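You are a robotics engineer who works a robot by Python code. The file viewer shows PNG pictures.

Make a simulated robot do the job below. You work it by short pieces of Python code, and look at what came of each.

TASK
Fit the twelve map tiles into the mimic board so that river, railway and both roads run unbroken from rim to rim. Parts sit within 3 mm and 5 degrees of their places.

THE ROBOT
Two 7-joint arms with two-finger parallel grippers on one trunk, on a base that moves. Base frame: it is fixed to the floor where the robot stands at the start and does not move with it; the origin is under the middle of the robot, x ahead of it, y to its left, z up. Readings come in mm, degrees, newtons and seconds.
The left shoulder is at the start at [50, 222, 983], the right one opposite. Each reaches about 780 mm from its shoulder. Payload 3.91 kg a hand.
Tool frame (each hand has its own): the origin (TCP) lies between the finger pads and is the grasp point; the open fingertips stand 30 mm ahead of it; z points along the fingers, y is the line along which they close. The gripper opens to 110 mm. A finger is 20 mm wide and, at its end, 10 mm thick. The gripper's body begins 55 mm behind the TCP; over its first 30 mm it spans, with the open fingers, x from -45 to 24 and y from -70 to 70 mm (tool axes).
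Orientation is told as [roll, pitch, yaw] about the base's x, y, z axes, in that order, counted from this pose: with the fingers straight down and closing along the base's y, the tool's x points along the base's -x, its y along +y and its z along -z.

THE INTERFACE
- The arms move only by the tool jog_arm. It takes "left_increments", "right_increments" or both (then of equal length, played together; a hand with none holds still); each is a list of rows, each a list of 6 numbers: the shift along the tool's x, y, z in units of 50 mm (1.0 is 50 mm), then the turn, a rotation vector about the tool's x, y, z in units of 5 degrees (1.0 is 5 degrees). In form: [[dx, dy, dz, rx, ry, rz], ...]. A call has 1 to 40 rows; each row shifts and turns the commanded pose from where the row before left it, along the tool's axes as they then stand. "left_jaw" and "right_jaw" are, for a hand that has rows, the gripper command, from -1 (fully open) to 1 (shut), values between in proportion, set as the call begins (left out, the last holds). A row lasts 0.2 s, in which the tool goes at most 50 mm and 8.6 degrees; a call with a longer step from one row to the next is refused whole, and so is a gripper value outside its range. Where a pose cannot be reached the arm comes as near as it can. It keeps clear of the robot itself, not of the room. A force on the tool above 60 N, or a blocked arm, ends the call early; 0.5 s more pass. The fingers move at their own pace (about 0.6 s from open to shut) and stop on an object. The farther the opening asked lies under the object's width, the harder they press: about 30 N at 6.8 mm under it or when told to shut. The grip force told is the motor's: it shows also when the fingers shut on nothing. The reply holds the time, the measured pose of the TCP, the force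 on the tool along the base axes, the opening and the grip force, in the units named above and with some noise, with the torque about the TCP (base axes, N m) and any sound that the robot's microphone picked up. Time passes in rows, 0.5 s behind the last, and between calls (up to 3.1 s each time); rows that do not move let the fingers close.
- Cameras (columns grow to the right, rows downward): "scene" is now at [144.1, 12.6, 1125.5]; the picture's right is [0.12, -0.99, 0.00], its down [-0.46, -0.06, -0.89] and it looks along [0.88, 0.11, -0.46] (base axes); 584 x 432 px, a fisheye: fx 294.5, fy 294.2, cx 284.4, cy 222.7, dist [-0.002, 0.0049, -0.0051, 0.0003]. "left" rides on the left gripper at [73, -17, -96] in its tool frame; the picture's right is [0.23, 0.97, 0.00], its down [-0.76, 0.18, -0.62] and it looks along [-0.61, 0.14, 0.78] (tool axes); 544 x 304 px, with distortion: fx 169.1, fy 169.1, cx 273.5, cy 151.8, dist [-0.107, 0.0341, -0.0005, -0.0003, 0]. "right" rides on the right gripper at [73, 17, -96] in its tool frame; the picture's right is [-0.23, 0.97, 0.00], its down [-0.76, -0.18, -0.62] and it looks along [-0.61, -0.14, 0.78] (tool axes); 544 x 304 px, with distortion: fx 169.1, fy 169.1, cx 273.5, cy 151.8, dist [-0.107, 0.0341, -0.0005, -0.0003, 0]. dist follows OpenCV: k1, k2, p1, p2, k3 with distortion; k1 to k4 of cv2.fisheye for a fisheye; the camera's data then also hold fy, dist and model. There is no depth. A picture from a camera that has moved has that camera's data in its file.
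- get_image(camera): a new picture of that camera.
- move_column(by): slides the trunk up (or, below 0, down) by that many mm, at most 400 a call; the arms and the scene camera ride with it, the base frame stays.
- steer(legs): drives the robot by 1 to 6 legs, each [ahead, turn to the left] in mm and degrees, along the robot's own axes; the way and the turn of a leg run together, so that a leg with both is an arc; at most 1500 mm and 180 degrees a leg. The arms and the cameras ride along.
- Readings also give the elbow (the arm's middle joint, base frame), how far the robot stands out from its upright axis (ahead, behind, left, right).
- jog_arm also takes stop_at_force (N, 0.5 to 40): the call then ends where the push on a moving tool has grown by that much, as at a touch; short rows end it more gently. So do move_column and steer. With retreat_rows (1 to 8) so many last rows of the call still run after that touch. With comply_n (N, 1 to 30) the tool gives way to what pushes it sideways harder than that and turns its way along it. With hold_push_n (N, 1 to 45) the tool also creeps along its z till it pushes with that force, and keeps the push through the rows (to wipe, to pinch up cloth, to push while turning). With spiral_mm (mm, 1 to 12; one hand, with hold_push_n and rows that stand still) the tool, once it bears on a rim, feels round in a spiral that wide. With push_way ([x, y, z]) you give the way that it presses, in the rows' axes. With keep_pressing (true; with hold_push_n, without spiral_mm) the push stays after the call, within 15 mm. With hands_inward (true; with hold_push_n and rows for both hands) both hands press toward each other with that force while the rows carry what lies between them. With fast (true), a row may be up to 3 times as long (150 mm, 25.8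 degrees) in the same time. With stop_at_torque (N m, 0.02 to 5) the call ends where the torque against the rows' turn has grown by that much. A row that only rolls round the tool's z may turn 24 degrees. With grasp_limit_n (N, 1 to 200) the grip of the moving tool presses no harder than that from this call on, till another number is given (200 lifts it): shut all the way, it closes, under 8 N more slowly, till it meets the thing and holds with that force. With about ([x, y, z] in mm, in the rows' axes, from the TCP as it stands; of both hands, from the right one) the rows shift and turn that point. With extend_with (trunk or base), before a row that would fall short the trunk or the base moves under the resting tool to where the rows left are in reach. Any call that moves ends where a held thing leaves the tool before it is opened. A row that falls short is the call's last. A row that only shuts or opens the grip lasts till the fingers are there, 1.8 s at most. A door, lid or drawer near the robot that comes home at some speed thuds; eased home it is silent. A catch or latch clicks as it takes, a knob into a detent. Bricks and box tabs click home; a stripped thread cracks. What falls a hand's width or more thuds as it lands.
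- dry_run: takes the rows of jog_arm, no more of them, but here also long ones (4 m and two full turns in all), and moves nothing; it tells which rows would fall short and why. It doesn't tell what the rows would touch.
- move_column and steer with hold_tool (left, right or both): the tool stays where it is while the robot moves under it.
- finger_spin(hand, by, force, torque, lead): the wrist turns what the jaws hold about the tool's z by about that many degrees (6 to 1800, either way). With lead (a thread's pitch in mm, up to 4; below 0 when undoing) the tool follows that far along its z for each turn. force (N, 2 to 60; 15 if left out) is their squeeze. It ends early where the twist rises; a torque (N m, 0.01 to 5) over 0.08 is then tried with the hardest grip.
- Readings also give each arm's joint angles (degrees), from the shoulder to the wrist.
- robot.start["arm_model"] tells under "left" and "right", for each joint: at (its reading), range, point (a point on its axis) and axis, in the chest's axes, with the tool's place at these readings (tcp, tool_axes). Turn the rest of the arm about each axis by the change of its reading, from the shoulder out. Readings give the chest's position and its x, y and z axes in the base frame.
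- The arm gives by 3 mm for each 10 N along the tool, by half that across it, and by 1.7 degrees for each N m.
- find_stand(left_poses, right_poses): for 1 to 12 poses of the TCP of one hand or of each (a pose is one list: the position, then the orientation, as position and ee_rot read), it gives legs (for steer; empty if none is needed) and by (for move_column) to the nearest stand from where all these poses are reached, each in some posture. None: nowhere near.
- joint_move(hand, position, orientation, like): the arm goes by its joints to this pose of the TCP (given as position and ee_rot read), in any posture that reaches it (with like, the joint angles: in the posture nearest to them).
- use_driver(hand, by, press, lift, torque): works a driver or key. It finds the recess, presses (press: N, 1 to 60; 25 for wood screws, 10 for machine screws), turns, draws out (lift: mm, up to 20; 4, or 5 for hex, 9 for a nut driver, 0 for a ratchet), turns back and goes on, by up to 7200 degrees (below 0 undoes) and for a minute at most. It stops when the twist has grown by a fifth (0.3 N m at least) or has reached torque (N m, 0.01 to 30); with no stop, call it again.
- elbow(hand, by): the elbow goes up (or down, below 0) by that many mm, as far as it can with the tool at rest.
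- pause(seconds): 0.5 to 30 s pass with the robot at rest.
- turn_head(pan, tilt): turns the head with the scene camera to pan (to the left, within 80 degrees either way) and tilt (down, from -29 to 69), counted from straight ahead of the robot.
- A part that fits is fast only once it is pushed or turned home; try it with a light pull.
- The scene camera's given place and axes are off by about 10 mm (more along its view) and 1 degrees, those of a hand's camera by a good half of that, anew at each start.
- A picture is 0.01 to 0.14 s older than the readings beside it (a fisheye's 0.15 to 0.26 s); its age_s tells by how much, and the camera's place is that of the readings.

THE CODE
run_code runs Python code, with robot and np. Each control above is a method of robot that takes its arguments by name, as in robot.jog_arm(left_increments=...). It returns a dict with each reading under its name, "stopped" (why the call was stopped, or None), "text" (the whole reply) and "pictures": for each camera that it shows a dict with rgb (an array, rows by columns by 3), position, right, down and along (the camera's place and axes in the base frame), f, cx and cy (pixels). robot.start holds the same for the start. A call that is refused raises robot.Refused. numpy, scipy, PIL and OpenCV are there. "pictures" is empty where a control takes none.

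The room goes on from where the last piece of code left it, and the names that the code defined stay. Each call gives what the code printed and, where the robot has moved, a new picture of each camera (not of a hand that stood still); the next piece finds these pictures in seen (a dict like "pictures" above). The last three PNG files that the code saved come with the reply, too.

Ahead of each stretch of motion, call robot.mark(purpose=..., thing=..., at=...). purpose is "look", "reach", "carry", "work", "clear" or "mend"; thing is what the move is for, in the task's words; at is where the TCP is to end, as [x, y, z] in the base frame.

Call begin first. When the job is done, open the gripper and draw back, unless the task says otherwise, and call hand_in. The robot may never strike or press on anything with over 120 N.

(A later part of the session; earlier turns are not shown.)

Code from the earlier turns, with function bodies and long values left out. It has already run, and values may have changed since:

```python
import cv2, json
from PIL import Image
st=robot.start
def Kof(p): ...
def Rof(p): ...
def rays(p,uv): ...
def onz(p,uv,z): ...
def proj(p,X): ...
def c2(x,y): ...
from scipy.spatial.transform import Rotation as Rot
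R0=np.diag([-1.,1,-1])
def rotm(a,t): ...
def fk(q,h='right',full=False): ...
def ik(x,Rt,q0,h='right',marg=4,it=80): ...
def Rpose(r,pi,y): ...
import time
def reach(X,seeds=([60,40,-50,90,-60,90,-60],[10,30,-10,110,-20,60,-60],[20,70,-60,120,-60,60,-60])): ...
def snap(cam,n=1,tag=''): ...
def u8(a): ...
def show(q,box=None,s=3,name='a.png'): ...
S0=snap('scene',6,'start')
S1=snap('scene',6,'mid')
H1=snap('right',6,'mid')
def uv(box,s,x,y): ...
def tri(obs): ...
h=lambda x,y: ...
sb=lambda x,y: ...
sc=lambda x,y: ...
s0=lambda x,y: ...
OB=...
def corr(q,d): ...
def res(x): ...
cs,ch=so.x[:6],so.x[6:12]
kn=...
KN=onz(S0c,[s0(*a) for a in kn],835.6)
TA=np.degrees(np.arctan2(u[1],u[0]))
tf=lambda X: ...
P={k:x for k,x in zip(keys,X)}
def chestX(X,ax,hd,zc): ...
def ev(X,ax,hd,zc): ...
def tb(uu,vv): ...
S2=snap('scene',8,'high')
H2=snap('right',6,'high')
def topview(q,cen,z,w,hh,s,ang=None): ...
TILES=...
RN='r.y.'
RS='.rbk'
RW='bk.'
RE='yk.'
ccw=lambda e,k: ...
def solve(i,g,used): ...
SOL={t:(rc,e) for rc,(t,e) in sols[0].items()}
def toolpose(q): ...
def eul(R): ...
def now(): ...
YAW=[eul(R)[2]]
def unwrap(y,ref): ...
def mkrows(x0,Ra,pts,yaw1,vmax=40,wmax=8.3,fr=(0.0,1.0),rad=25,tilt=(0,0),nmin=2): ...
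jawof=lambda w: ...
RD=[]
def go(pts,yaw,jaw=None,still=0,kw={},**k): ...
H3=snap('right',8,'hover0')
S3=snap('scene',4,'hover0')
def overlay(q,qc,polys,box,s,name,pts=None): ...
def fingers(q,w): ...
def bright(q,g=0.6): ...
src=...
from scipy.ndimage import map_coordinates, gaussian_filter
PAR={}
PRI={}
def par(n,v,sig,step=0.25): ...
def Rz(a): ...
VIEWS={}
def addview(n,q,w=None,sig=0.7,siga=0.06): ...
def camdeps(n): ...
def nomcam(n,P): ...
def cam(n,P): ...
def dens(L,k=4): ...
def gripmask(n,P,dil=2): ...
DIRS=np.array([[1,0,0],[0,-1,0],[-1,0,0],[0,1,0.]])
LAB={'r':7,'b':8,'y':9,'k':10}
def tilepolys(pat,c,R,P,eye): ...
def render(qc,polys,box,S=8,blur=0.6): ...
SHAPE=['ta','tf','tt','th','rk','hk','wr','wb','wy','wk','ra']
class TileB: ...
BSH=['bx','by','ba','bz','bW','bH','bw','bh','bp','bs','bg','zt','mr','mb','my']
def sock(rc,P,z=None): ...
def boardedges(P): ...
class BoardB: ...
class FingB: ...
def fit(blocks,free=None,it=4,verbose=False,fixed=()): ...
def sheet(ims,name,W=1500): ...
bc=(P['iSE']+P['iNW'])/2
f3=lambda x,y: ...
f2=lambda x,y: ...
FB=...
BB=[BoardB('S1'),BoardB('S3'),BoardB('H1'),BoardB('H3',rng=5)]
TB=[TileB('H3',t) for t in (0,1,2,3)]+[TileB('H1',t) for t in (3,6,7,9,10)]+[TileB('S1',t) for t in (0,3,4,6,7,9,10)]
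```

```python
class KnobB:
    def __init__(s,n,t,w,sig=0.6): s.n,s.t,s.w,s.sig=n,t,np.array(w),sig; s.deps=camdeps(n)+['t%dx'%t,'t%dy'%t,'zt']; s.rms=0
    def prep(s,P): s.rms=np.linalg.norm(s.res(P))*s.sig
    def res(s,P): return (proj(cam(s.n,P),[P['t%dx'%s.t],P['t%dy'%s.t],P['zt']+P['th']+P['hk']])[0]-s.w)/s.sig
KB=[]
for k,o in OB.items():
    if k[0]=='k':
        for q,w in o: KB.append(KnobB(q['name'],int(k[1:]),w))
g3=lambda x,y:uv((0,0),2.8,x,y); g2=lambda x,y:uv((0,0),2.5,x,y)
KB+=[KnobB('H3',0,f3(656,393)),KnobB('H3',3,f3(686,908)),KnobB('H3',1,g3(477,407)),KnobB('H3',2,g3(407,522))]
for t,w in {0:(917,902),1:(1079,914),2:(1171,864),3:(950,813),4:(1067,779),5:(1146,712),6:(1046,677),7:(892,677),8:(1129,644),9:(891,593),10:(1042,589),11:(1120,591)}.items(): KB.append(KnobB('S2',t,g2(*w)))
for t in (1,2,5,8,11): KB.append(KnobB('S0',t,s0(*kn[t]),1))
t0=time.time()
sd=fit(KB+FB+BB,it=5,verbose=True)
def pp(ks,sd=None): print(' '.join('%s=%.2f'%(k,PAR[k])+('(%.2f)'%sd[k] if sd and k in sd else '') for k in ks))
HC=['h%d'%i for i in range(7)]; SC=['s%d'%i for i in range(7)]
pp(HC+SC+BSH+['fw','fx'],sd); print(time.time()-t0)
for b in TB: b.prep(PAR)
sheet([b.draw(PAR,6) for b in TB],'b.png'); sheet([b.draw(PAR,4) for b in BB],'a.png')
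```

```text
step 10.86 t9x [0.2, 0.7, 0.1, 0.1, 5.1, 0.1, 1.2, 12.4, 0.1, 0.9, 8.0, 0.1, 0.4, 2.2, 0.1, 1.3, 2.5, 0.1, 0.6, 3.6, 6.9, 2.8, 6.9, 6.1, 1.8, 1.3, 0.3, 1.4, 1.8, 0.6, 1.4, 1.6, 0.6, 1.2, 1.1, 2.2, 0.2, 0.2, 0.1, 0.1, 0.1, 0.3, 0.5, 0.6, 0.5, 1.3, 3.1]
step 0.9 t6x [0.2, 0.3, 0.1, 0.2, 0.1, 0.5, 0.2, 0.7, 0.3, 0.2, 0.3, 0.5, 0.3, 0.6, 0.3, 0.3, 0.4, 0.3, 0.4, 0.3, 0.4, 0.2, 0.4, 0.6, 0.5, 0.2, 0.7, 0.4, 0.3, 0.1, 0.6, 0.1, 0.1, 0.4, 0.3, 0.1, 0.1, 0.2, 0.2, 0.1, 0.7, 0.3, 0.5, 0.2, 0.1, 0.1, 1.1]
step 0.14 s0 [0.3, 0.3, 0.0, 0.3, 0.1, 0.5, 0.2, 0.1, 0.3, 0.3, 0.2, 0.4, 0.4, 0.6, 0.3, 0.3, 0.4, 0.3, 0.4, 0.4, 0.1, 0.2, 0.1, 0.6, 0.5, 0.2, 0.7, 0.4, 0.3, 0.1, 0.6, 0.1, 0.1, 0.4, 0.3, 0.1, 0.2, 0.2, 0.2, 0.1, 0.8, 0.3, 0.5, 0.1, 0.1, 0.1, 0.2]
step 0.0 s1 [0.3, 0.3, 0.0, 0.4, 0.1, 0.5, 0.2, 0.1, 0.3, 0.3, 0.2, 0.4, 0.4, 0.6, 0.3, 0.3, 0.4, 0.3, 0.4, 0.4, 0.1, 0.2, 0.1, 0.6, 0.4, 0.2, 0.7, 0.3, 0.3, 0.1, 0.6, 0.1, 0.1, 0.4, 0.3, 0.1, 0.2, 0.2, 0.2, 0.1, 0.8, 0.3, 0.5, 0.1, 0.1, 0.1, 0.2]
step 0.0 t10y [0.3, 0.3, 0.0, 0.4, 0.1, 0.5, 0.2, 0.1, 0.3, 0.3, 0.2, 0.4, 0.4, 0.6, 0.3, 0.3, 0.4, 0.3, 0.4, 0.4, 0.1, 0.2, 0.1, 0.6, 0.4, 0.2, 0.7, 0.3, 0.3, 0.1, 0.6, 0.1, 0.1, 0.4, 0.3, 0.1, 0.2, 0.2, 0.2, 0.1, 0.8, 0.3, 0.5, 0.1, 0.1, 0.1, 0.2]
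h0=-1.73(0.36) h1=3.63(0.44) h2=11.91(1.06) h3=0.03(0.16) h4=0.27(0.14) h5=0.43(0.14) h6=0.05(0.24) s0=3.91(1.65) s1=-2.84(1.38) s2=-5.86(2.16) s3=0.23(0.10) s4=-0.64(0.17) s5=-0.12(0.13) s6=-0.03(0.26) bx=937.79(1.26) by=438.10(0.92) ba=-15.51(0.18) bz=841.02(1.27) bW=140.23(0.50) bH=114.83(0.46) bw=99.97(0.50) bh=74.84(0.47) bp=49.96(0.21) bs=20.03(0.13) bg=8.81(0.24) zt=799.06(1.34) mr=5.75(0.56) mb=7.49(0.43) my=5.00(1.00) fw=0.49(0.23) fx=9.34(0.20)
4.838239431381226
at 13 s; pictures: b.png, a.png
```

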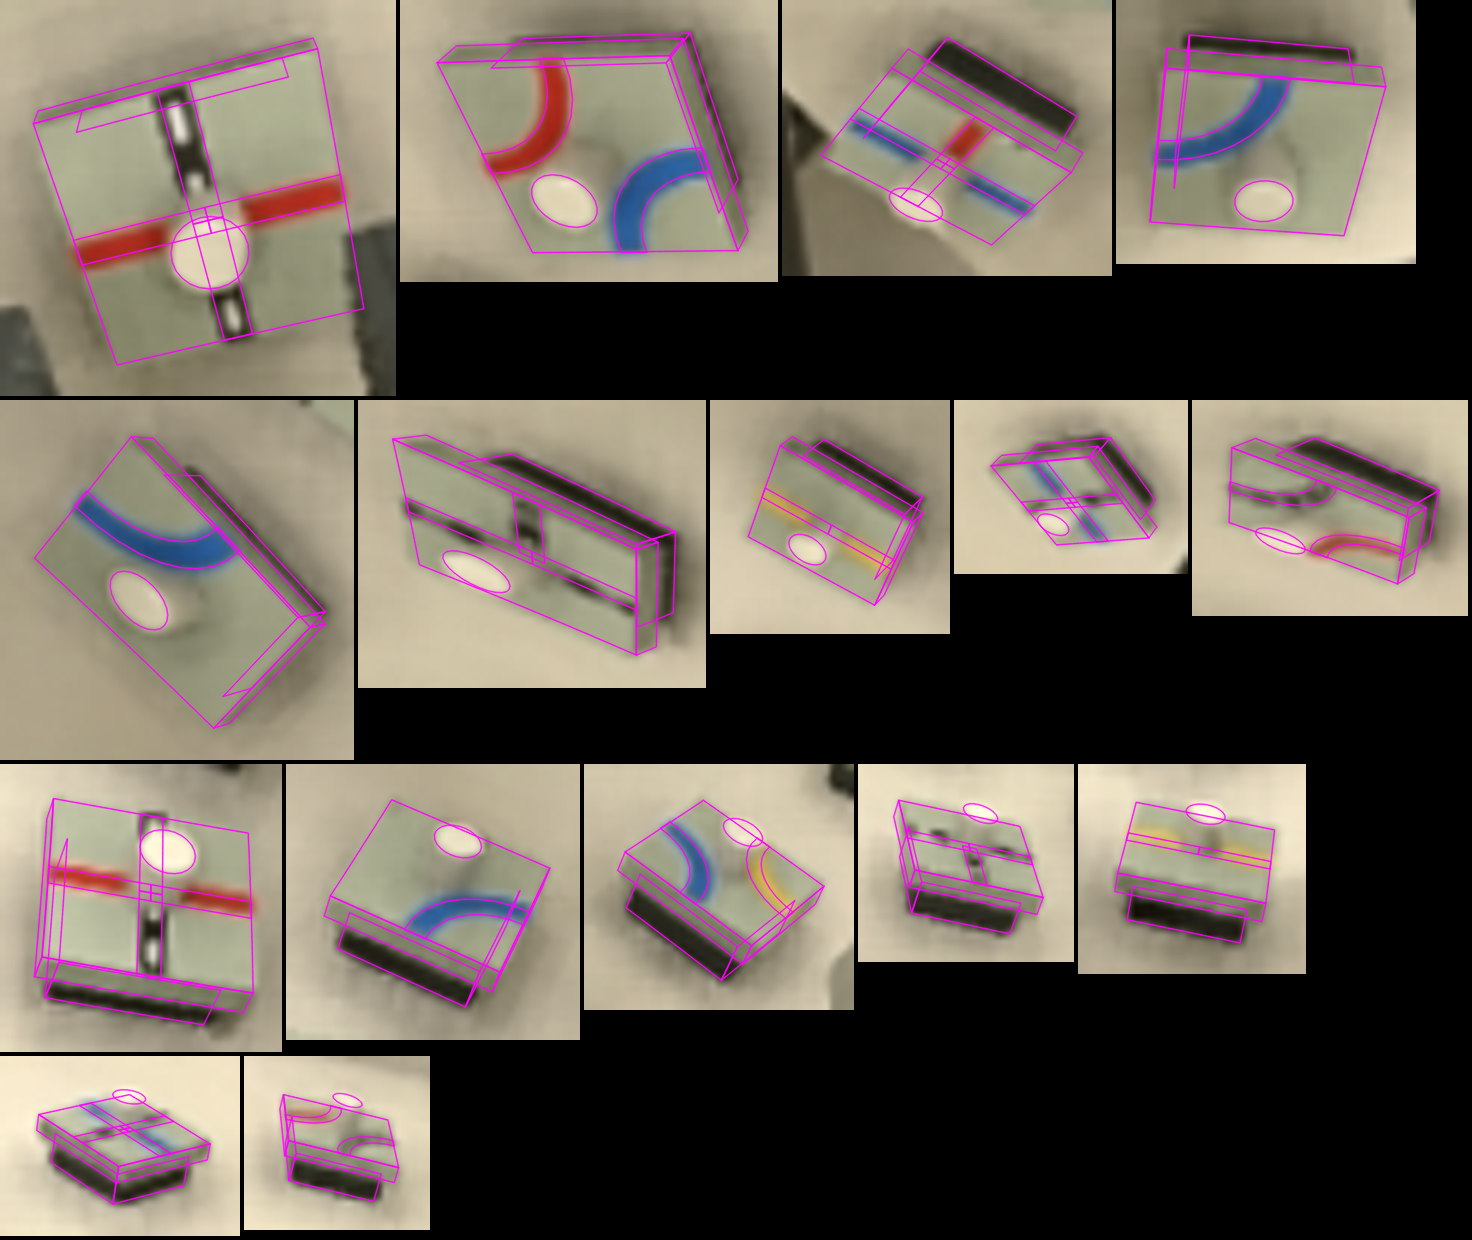

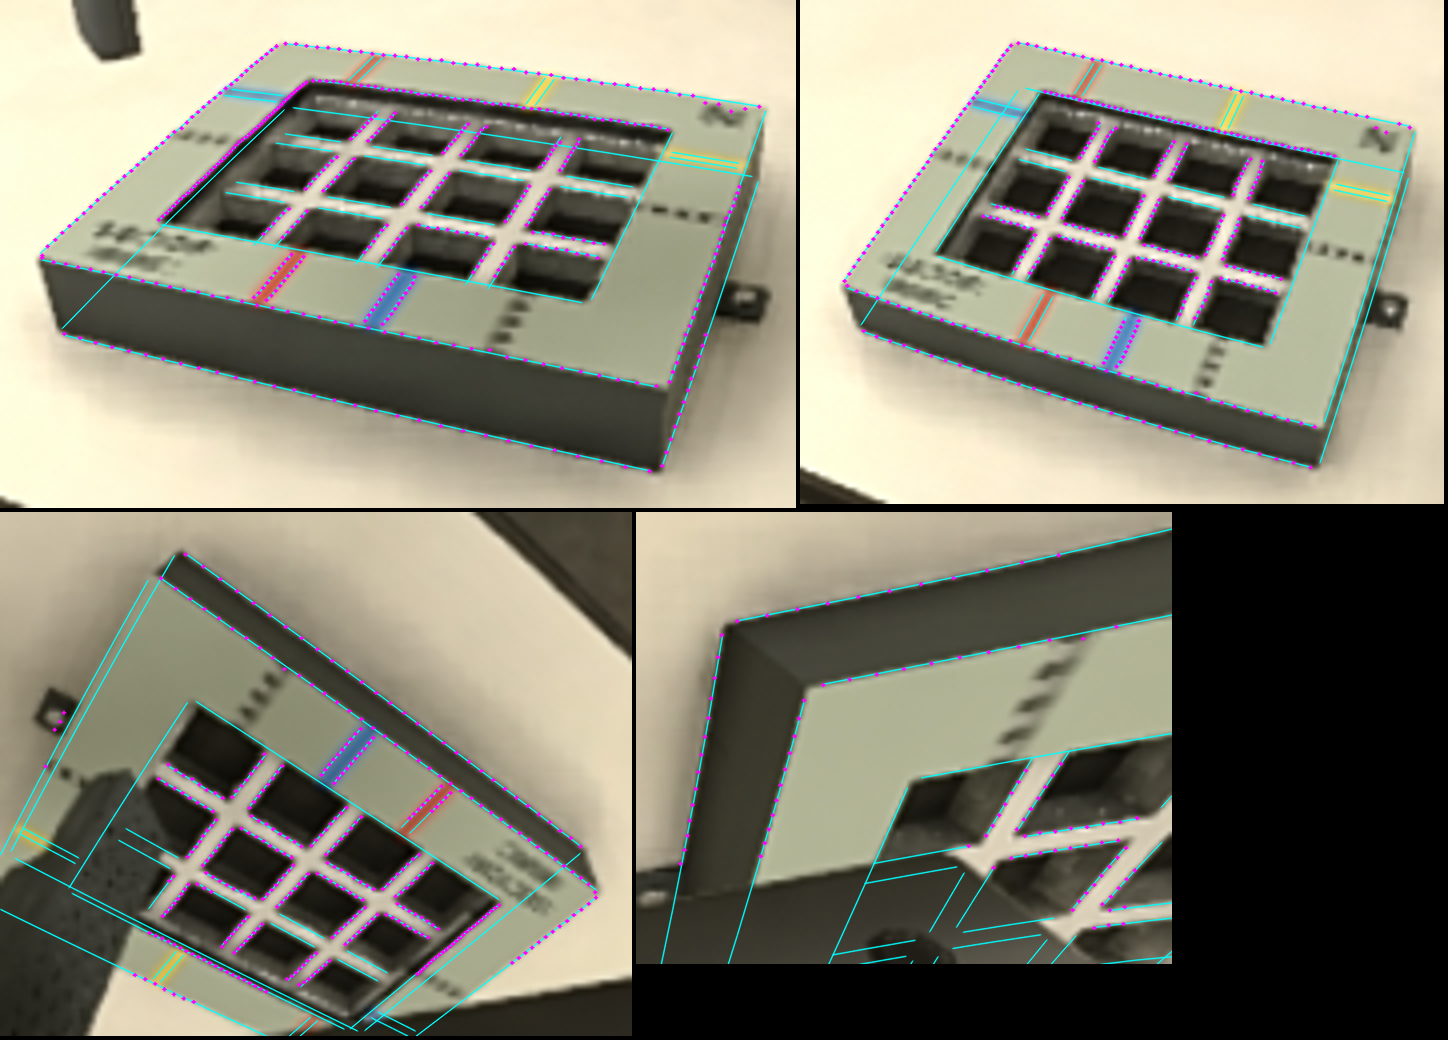

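```python
t0=time.time()
for b in BB: b.rng=2
TB=[TileB('H3',t) for t in (0,1,3)]+[TileB('H1',t) for t in (3,7,9)]+[TileB('S1',t) for t in (0,3,4,6,7,9,10)]
sd=fit(KB+FB+BB+TB,it=3)
pp(HC+SC+BSH+['fw','fx'],sd); pp(SHAPE,sd); print(time.time()-t0,[round(float(b.rms),1) for b in TB])
S2['occ']=[[[430,395],[445,375],[470,362],[490,355],[490,400]]]
T2=[TileB('S2',t) for t in range(12)]
sd2=fit(T2+KB+TB,free=['t%d%s'%(t,k) for t in range(12) for k in 'xya'],it=3)
for t in range(12): pp(['t%d%s'%(t,k) for k in 'xya'],sd2)
for n in VIEWS: pp([n+k for k in 'xyzabc'])
sheet([b.draw(PAR,6) for b in TB+T2],'b.png');print(time.time()-t0)
```

```text
h0=-1.73(0.13) h1=3.87(0.14) h2=11.81(0.17) h3=0.09(0.04) h4=0.29(0.03) h5=0.43(0.03) h6=-0.03(0.06) s0=3.45(0.28) s1=-2.86(0.20) s2=-6.08(0.26) s3=0.24(0.03) s4=-0.61(0.03) s5=-0.12(0.03) s6=0.02(0.05) bx=937.38(0.56) by=438.32(0.45) ba=-15.47(0.07) bz=841.17(0.49) bW=140.05(0.23) bH=114.74(0.25) bw=99.86(0.36) bh=74.75(0.39) bp=49.90(0.13) bs=20.01(0.11) bg=8.75(0.21) zt=799.16(0.44) mr=5.73(0.57) mb=7.46(0.44) my=5.00(1.00) fw=0.54(0.16) fx=9.32(0.19)
ta=24.46(0.04) tf=19.70(0.06) tt=8.40(0.07) th=20.68(0.09) rk=6.58(0.05) hk=13.06(0.09) wr=5.58(0.06) wb=7.32(0.08) wy=6.71(0.37) wk=5.58(0.20) ra=24.53(0.07)
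8.714542150497437 [14.8, 8.4, 7.8, 6.8, 6.7, 8.2, 13.7, 7.3, 7.8, 11.2, 7.9, 9.3, 8.9]
t0x=720.36(0.03) t0y=217.70(0.04) t0a=-13.51(0.08)
t1x=697.46(0.03) t1y=85.35(0.05) t1a=-27.96(0.12)
t2x=731.28(0.10) t2y=-16.08(0.11) t2a=13.97(0.33)
t3x=803.26(0.03) t3y=179.10(0.05) t3a=-34.20(0.14)
t4x=832.42(0.10) t4y=61.35(0.07) t4a=-55.35(0.27)
t5x=906.59(0.20) t5y=-55.77(0.23) t5a=-43.68(0.63)
t6x=960.40(0.14) t6y=44.32(0.15) t6a=-18.01(0.35)
t7x=962.93(0.08) t7y=210.11(0.09) t7a=-19.22(0.25)
t8x=1008.58(0.30) t8y=-74.96(0.23) t8a=-55.66(0.67)
t9x=1090.73(0.10) t9y=193.02(0.08) t9a=34.17(0.30)
t10x=1101.82(0.16) t10y=6.82(0.16) t10a=-20.28(0.47)
t11x=1098.91(0.23) t11y=-99.43(0.27) t11a=-17.02(0.61)
S1x=-0.30 S1y=-0.03 S1z=0.30 S1a=0.01 S1b=-0.01 S1c=0.09
S2x=0.37 S2y=-0.42 S2z=0.31 S2a=-0.02 S2b=-0.05 S2c=-0.01
S3x=0.24 S3y=-0.18 S3z=-0.46 S3a=-0.02 S3b=0.04 S3c=0.01
S0x=-0.35 S0y=0.02 S0z=-0.37 S0a=0.01 S0b=0.04 S0c=-0.00
H1x=0.30 H1y=-0.01 H1z=-0.52 H1a=-0.01 H1b=0.03 H1c=0.02
H3x=-0.40 H3y=0.34 H3z=0.64 H3a=-0.03 H3b=0.02 H3c=0.02
11.37112808227539
at 13 s; pictures: b.png
```

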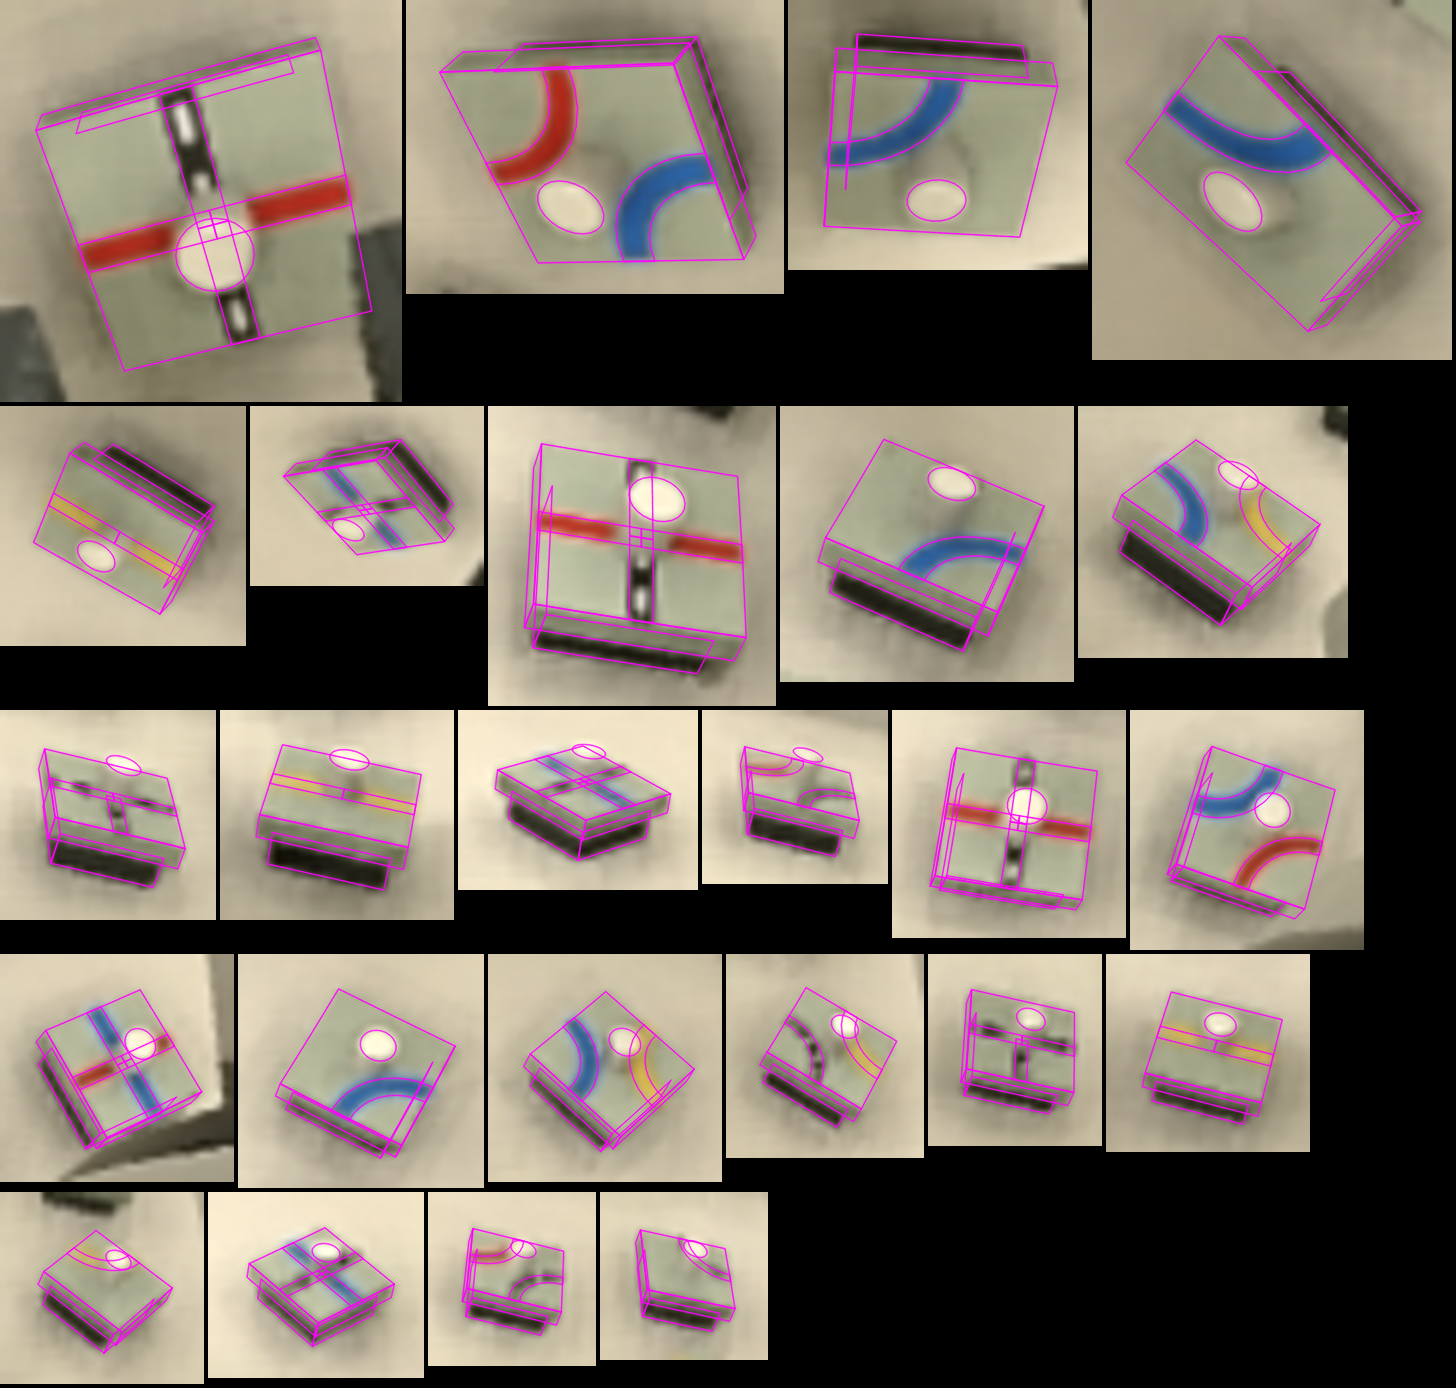

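```python
ALL=KB+FB+BB+TB+T2
def go(pts,yaw,jaw=None,still=0,kw={},frm=None,quiet=False,**k):
    x,R=now() if frm is None else toolpose(nomcam(frm,PAR))
    rows,Xs=mkrows(x,R,pts,yaw,**k)
    rows+= [[0.]*6]*still
    a=dict(kw)
    if jaw is not None: a['right_jaw']=jaw
    r=robot.jog_arm(right_increments=rows,**a); rep(r,yaw,len(rows)); return r
def rep(r,yaw=None,n=''):
    RD.append(r)
    x,R=now(); YAW[0]=unwrap(eul(R)[2],YAW[0] if yaw is None else yaw)
    print('rows',n,'stopped',r['stopped'],'| cam tcp',x.round(1),eul(R).round(2),'| read',r['right_position'],'F',r['right_ft_force'],'T',r['right_ft_torque'],'w',r['right_gripper_width'],'g',r['right_grasp_force'])
    print('  q',r['right_joint angles'],'chest z',r['chest position'][2],'t',r['time_s'],{k:v for k,v in r.items() if k not in st and k!='pictures' and 'joints allow' not in k})
def view(name,n=6):
    q=snap('right',n,name); addview(name,q,RD[-1]['right_gripper_width']); return q
GAP=1.5
def graspz(): return PAR['zt']+PAR['th']+GAP+30
tg=[PAR['t0x'],PAR['t0y'],graspz()]
print(tg)
r=go([[tg[0],tg[1],885],tg],PAR['t0a'],frm='H3',vmax=18)
q=view('G0'); b=TileB('G0',0)
fit([b],free=['G0'+k for k in 'xyz'],it=3)
x,R=toolpose(nomcam('G0',PAR)); print('tile in tool',R.T@(b.pose(PAR)[0]-x),x)
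sheet([b.draw(PAR,8)],'a.png')
```

```text
[np.float64(720.3571838691847), np.float64(217.6955422235225), np.float64(851.3348372642766)]
rows 4 stopped None | cam tcp [720.4 218.6 852.6] [ -0.11  -0.07 -13.35] | read [718.9, 219.1, 852.0] F [-0.2, 0.4, -0.6] T [-0.01, 0.01, 0.02] w 39.9 g 0.1
  q [64.4, 85.6, -110.7, 133.2, -126.9, 59.9, -71.6] chest z 1221.7 t 14.1 {}
tile in tool [-1.01302301 -1.44793076 32.98334009] [719.68279465 219.40814866 852.81415838]
at 14 s; pictures: scene, right, a.png
```

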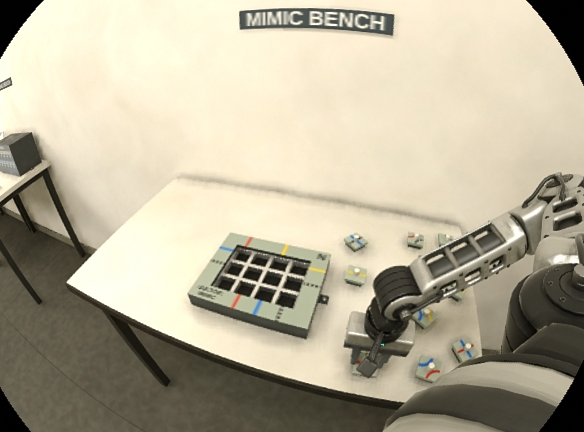

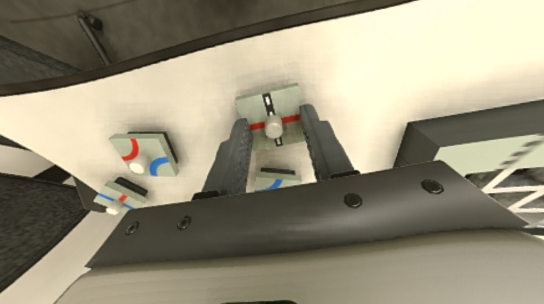

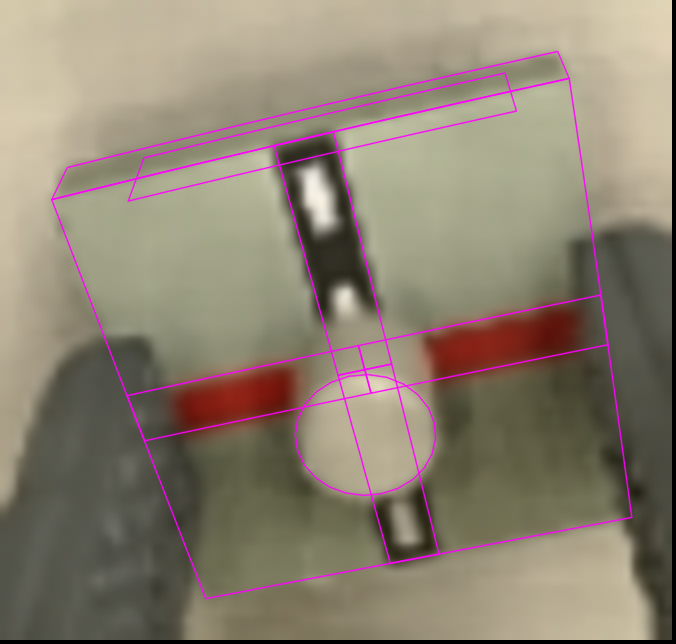

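```python
def grip(jaw,**kw):
    r=robot.jog_arm(right_increments=[[0.]*6],right_jaw=jaw,**kw); rep(r,None,1); return r
def inhand(n,t,init=None,pre=None):
    pre=pre or 'i%d'%t
    if pre+'x' not in PAR:
        x,R=toolpose(nomcam(n,PAR)); yw=eul(R)[2]
        for k,v_,sg,stp in (('x',0,3,.25),('y',0,3,.25),('z',-32.5,3,.25),('a',unwrap(PAR['t%da'%t]-yw,0),5,.6),('p',0,1,.6),('q',0,1,.6)): par(pre+k,v_,sg,stp)
    b=TileB(n,t,'hand',pre); return b
r=grip(1.0)
q=view('C0'); b0=inhand('C0',0); b0.inner=False
sd=fit([b0],free=['i0'+k for k in 'xyzapq'],it=4); pp(['i0'+k for k in 'xyzapq'],sd)
sheet([b0.draw(PAR,8),overlay(bright(q),cam('C0',PAR),fingers(q,q['w']),(225,70,330,200),7,None)],'a.png')
```

```text
rows 1 stopped None | cam tcp [720.3 218.6 852.8] [ -0.06  -0.1  -13.34] | read [718.9, 219.1, 852.3] F [0.5, 0.3, 1.4] T [0.05, -0.02, 0.0] w 12.2 g 30.5
  q [64.4, 85.7, -110.6, 133.3, -126.9, 59.9, -71.6] chest z 1221.6 t 14.6 {'left_mean force': [-0.1, -0.22, -0.09], 'right_mean force': [-0.07, -0.43, 0.68]}
i0x=0.41(0.13) i0y=-0.32(0.07) i0z=-32.64(0.30) i0a=0.58(0.18) i0p=0.34(0.53) i0q=0.25(0.41)
at 15 s; pictures: scene, right, a.png
```

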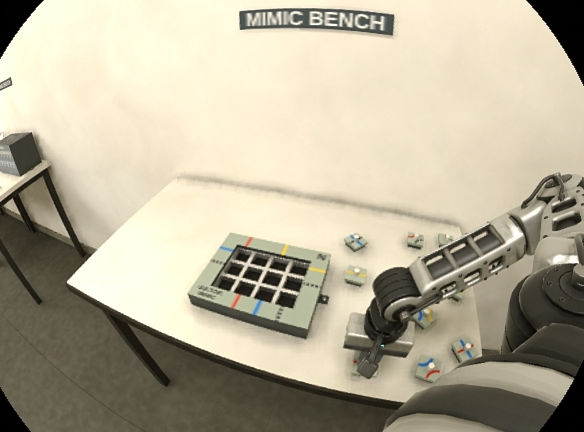

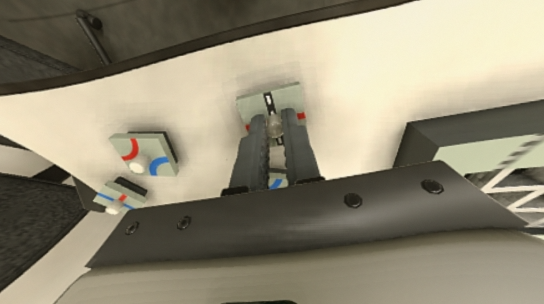

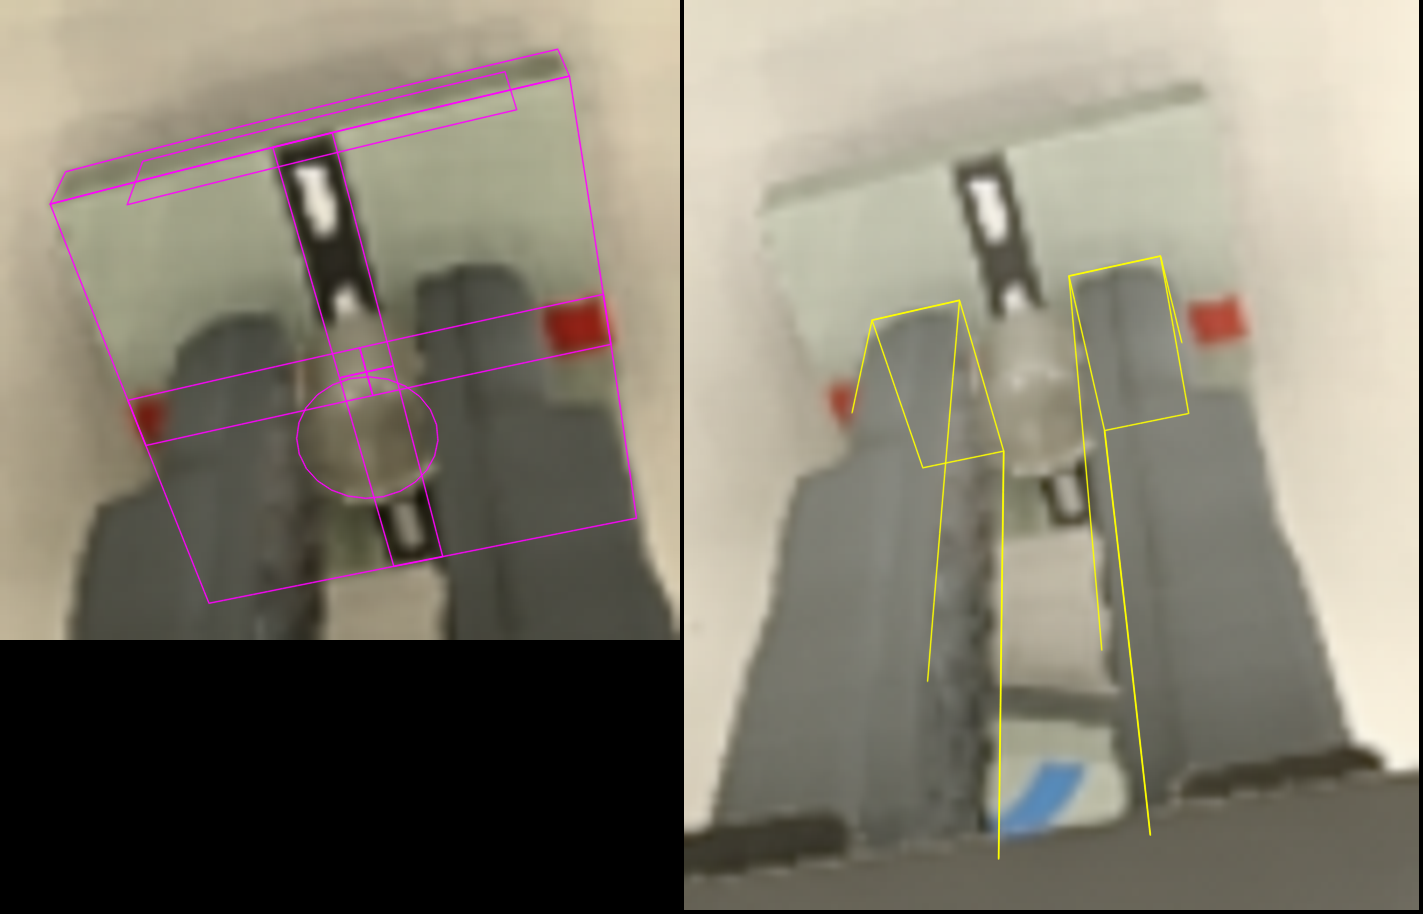

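```python
def tileyaw(t,k): return PAR['ba']+90*k
def target(t,k,ztop,pre=None):
    pre=pre or 'i%d'%t
    assert ccw(TILES[t][0],k)==SOL[t][1]
    yaw=tileyaw(t,k)-PAR[pre+'a']
    c=sock(SOL[t][0],PAR,ztop)
    return c-Rz(yaw)@[PAR[pre+'x'],PAR[pre+'y'],PAR[pre+'z']],yaw
zgrid=lambda:PAR['bz']-PAR['bg']
tg,yw=target(0,-1,zgrid()+PAR['th']+6)
x,R=now(); print(tg,yw)
d=tg-x; d[2]=0; d/=np.linalg.norm(d)
pts=[x+[0,0,32],[*(x+d*70)[:2],914],[tg[0],tg[1],914],tg]
rows,Xs=mkrows(x,R,pts,yw,fr=(0.1,0.85)); print(len(rows),robot.dry_run(right_increments=rows)['text']); print(Xs.round())
robot.mark(purpose='carry',thing='map tile with red road crossing railway',at=[float(a) for a in target(0,-1,PAR['bz'])[0].round()])
r=go(pts,yw,fr=(0.1,0.85))
q=view('P0',8); show(q,None,2.8)
```

```text
[896.36454992 475.98859763 891.73164688] -106.05501162441831
18 every row is in reach
[[720. 219. 853.]
 [720. 219. 856.]
 [720. 219. 864.]
 [722. 221. 877.]
 [730. 232. 891.]
 [742. 251. 901.]
 [757. 272. 910.]
 [772. 294. 914.]
 [788. 317. 914.]
 [803. 340. 914.]
 [819. 363. 914.]
 [834. 385. 914.]
 [850. 408. 914.]
 [866. 431. 914.]
 [879. 451. 914.]
 [890. 467. 912.]
 [896. 475. 902.]
 [896. 476. 894.]
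 [896. 476. 892.]]
rows 18 stopped None | cam tcp [896.9 476.3 891. ] [-1.6000e-01 -1.0000e-01 -1.0602e+02] | read [896.1, 476.3, 890.9] F [-0.1, -0.6, -0.3] T [0.01, 0.0, -0.01] w 12.2 g 29.9
  q [76.2, 35.8, -94.7, 73.6, -97.1, 74.8, 2.0] chest z 1221.2 t 18.5 {}
at 19 s; pictures: scene, right, a.png
```

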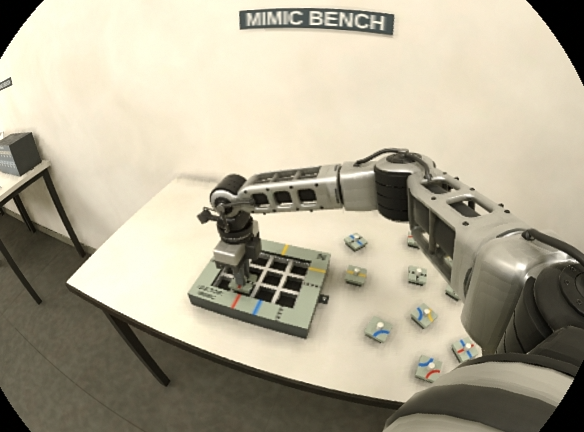

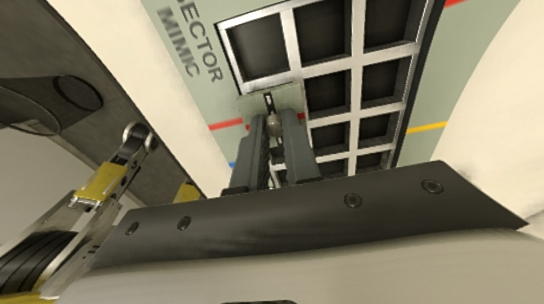

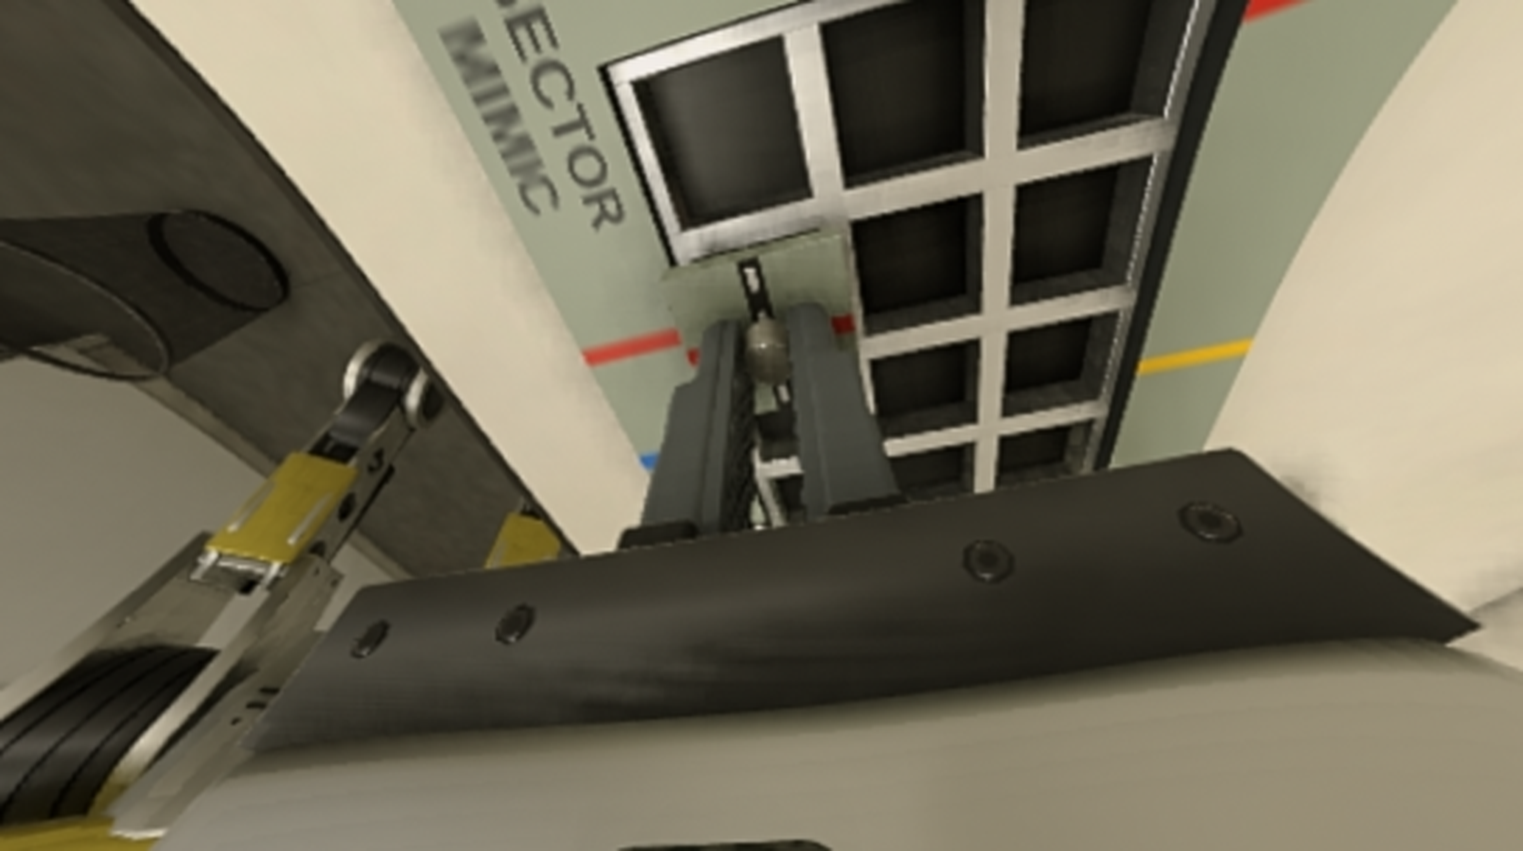

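```python
hp=inhand('P0',0); bp0=BoardB('P0',held=hp,rng=4)
fit([bp0],free=['P0'+k for k in 'xyzabc'],it=2); bp0.rng=2
pp(['P0'+k for k in 'xyzabc'])
bg0=TileB('G0',0); bG=BoardB('G0',rng=2); tG=TileB('G0',1)
ALL=KB+FB+BB+TB+[bg0,bG,tG,b0,bp0]
sd=fit(ALL,it=3)
pp(HC+BSH+['fw','fx'],sd); pp(SHAPE,sd); pp(['i0'+k for k in 'xyzapq'],sd)
for n in ('H1','H3','G0','P0'): pp([n+k for k in 'xyzabc'])
hp2=inhand('P0',0,pre='j0')
for k in 'xyzapq': PAR['j0'+k]=PAR['i0'+k]
sdj=fit([hp2],free=['j0'+k for k in 'xyzapq']); pp(['j0'+k for k in 'xyzapq'],sdj)
def rel(b,rc,k):
    c,R=b.pose(PAR); Rb=Rz(PAR['ba']); foot=c-R[:,2]*PAR['th']
    e=Rot.from_matrix(Rb.T@R@Rz(-90*k)).as_euler('xyz',degrees=True)
    print('foot vs socket (u,v,above grid)',(Rb.T@(foot-sock(rc,PAR,zgrid()))).round(2),'top',(Rb.T@(c-sock(rc,PAR))).round(2),'rpy',e.round(2))
rel(hp,(2,1),-1); rel(hp2,(2,1),-1); print(bp0.rms)
sheet([bp0.draw(PAR,5)],'a.png'); sheet([hp2.draw(PAR,8)],'b.png')
```

```text
P0x=-0.46 P0y=-0.01 P0z=-0.52 P0a=-0.02 P0b=0.05 P0c=-0.03
h0=-1.70(0.10) h1=3.88(0.10) h2=11.80(0.12) h3=0.12(0.03) h4=0.29(0.02) h5=0.38(0.03) h6=-0.02(0.04) bx=937.98(0.41) by=438.20(0.35) ba=-15.44(0.06) bz=841.19(0.38) bW=140.26(0.21) bH=115.07(0.20) bw=99.84(0.35) bh=75.06(0.18) bp=49.86(0.10) bs=20.16(0.07) bg=9.13(0.16) zt=799.20(0.34) mr=5.85(0.36) mb=7.42(0.45) my=5.80(0.47) fw=0.54(0.16) fx=9.34(0.18)
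ta=24.50(0.03) tf=19.77(0.05) tt=8.50(0.06) th=20.69(0.07) rk=6.58(0.03) hk=13.04(0.06) wr=5.61(0.04) wb=7.55(0.07) wy=7.80(0.38) wk=5.52(0.09) ra=24.60(0.05)
i0x=0.33(0.17) i0y=-0.31(0.12) i0z=-32.50(0.34) i0a=0.65(0.19) i0p=0.29(0.48) i0q=0.36(0.51)
H1x=0.51 H1y=0.10 H1z=-0.38 H1a=-0.00 H1b=-0.00 H1c=-0.03
H3x=-0.13 H3y=0.17 H3z=0.77 H3a=-0.07 H3b=0.03 H3c=0.01
G0x=-0.38 G0y=0.42 G0z=-0.13 G0a=0.07 G0b=-0.03 G0c=-0.05
P0x=-0.10 P0y=-0.04 P0z=-0.22 P0a=-0.01 P0b=0.03 P0c=-0.00
j0x=-1.17(0.38) j0y=0.88(0.17) j0z=-28.36(0.78) j0a=2.65(0.38) j0p=0.70(0.77) j0q=0.51(0.85)
foot vs socket (u,v,above grid) [-0.39  0.5   5.54] top [-0.43  0.41 17.1 ] rpy [ 0.24 -0.11  0.07]
foot vs socket (u,v,above grid) [0.97 2.05 9.67] top [ 0.79  1.91 21.23] rpy [ 0.37 -0.53  2.07]
0.1605271183977117
at 19 s; pictures: a.png, b.png
```

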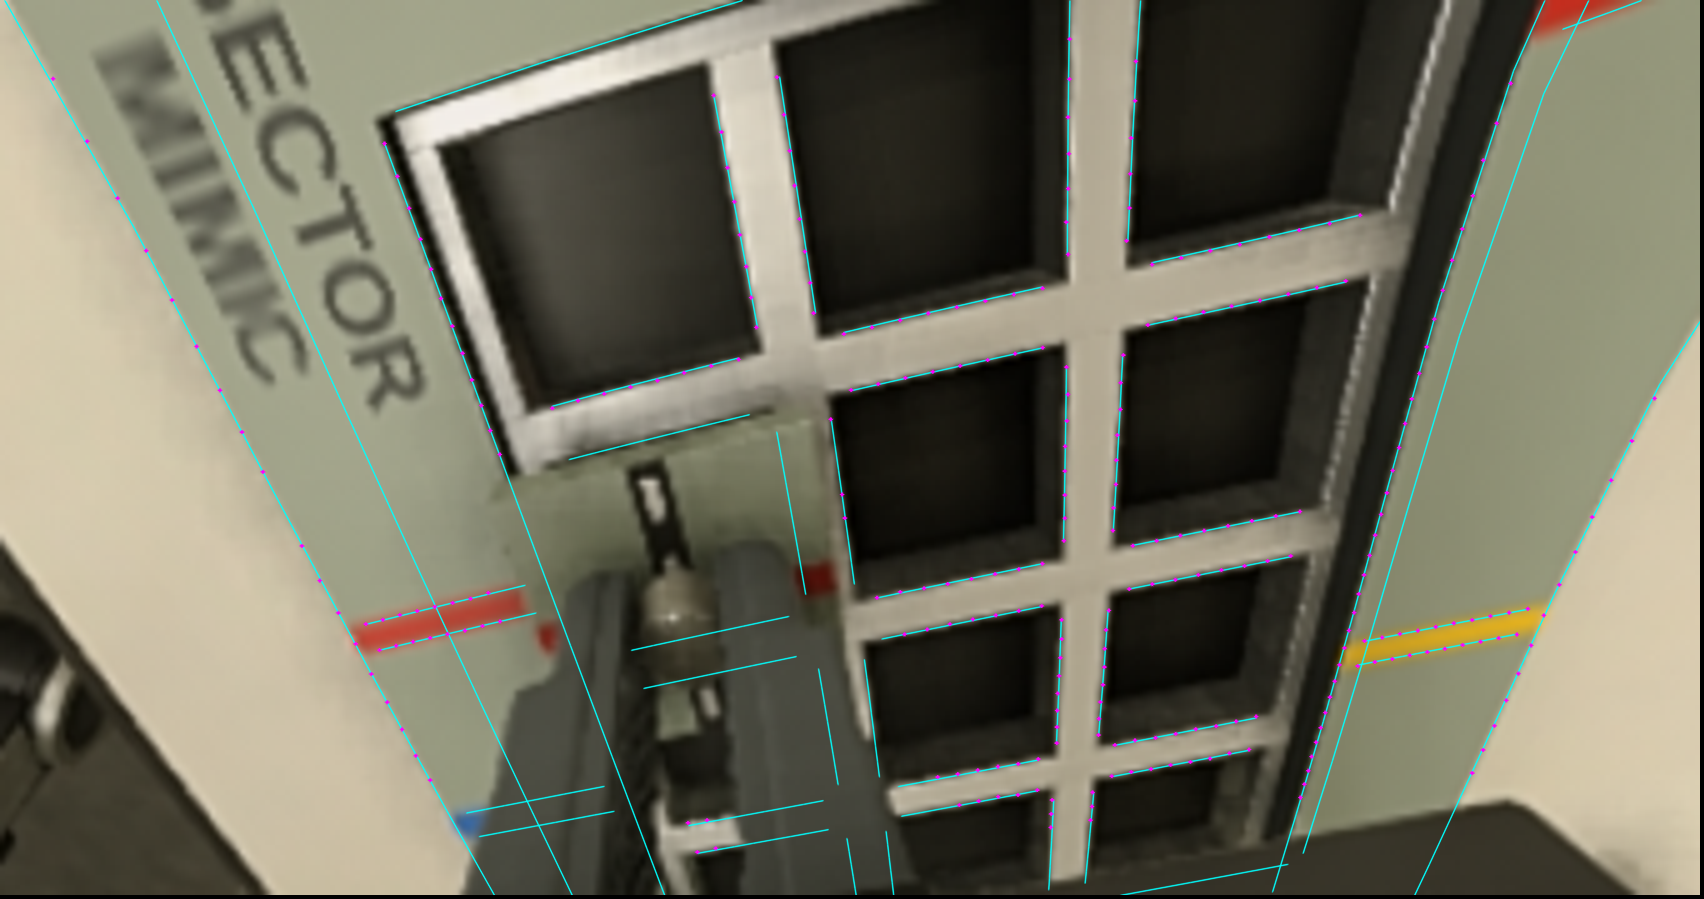

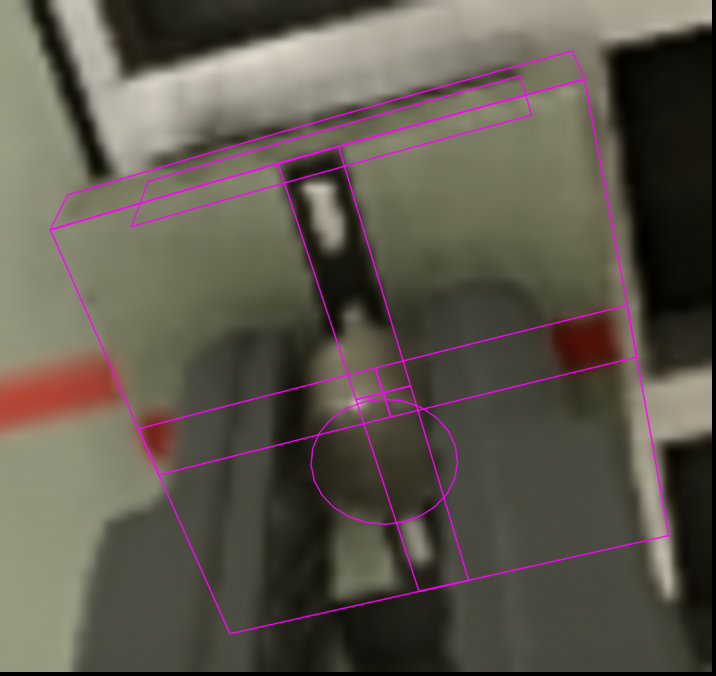

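```python
hp.prep(PAR)
bx=(230,75,315,155)
sheet([hp.draw(PAR,8),overlay(VIEWS['C0'],cam('C0',PAR),[],bx,8,None),overlay(bright(VIEWS['P0'],.8),cam('C0',PAR),[],bx,8,None)],'a.png',W=1400)
```

```text
at 19 s; pictures: a.png
```

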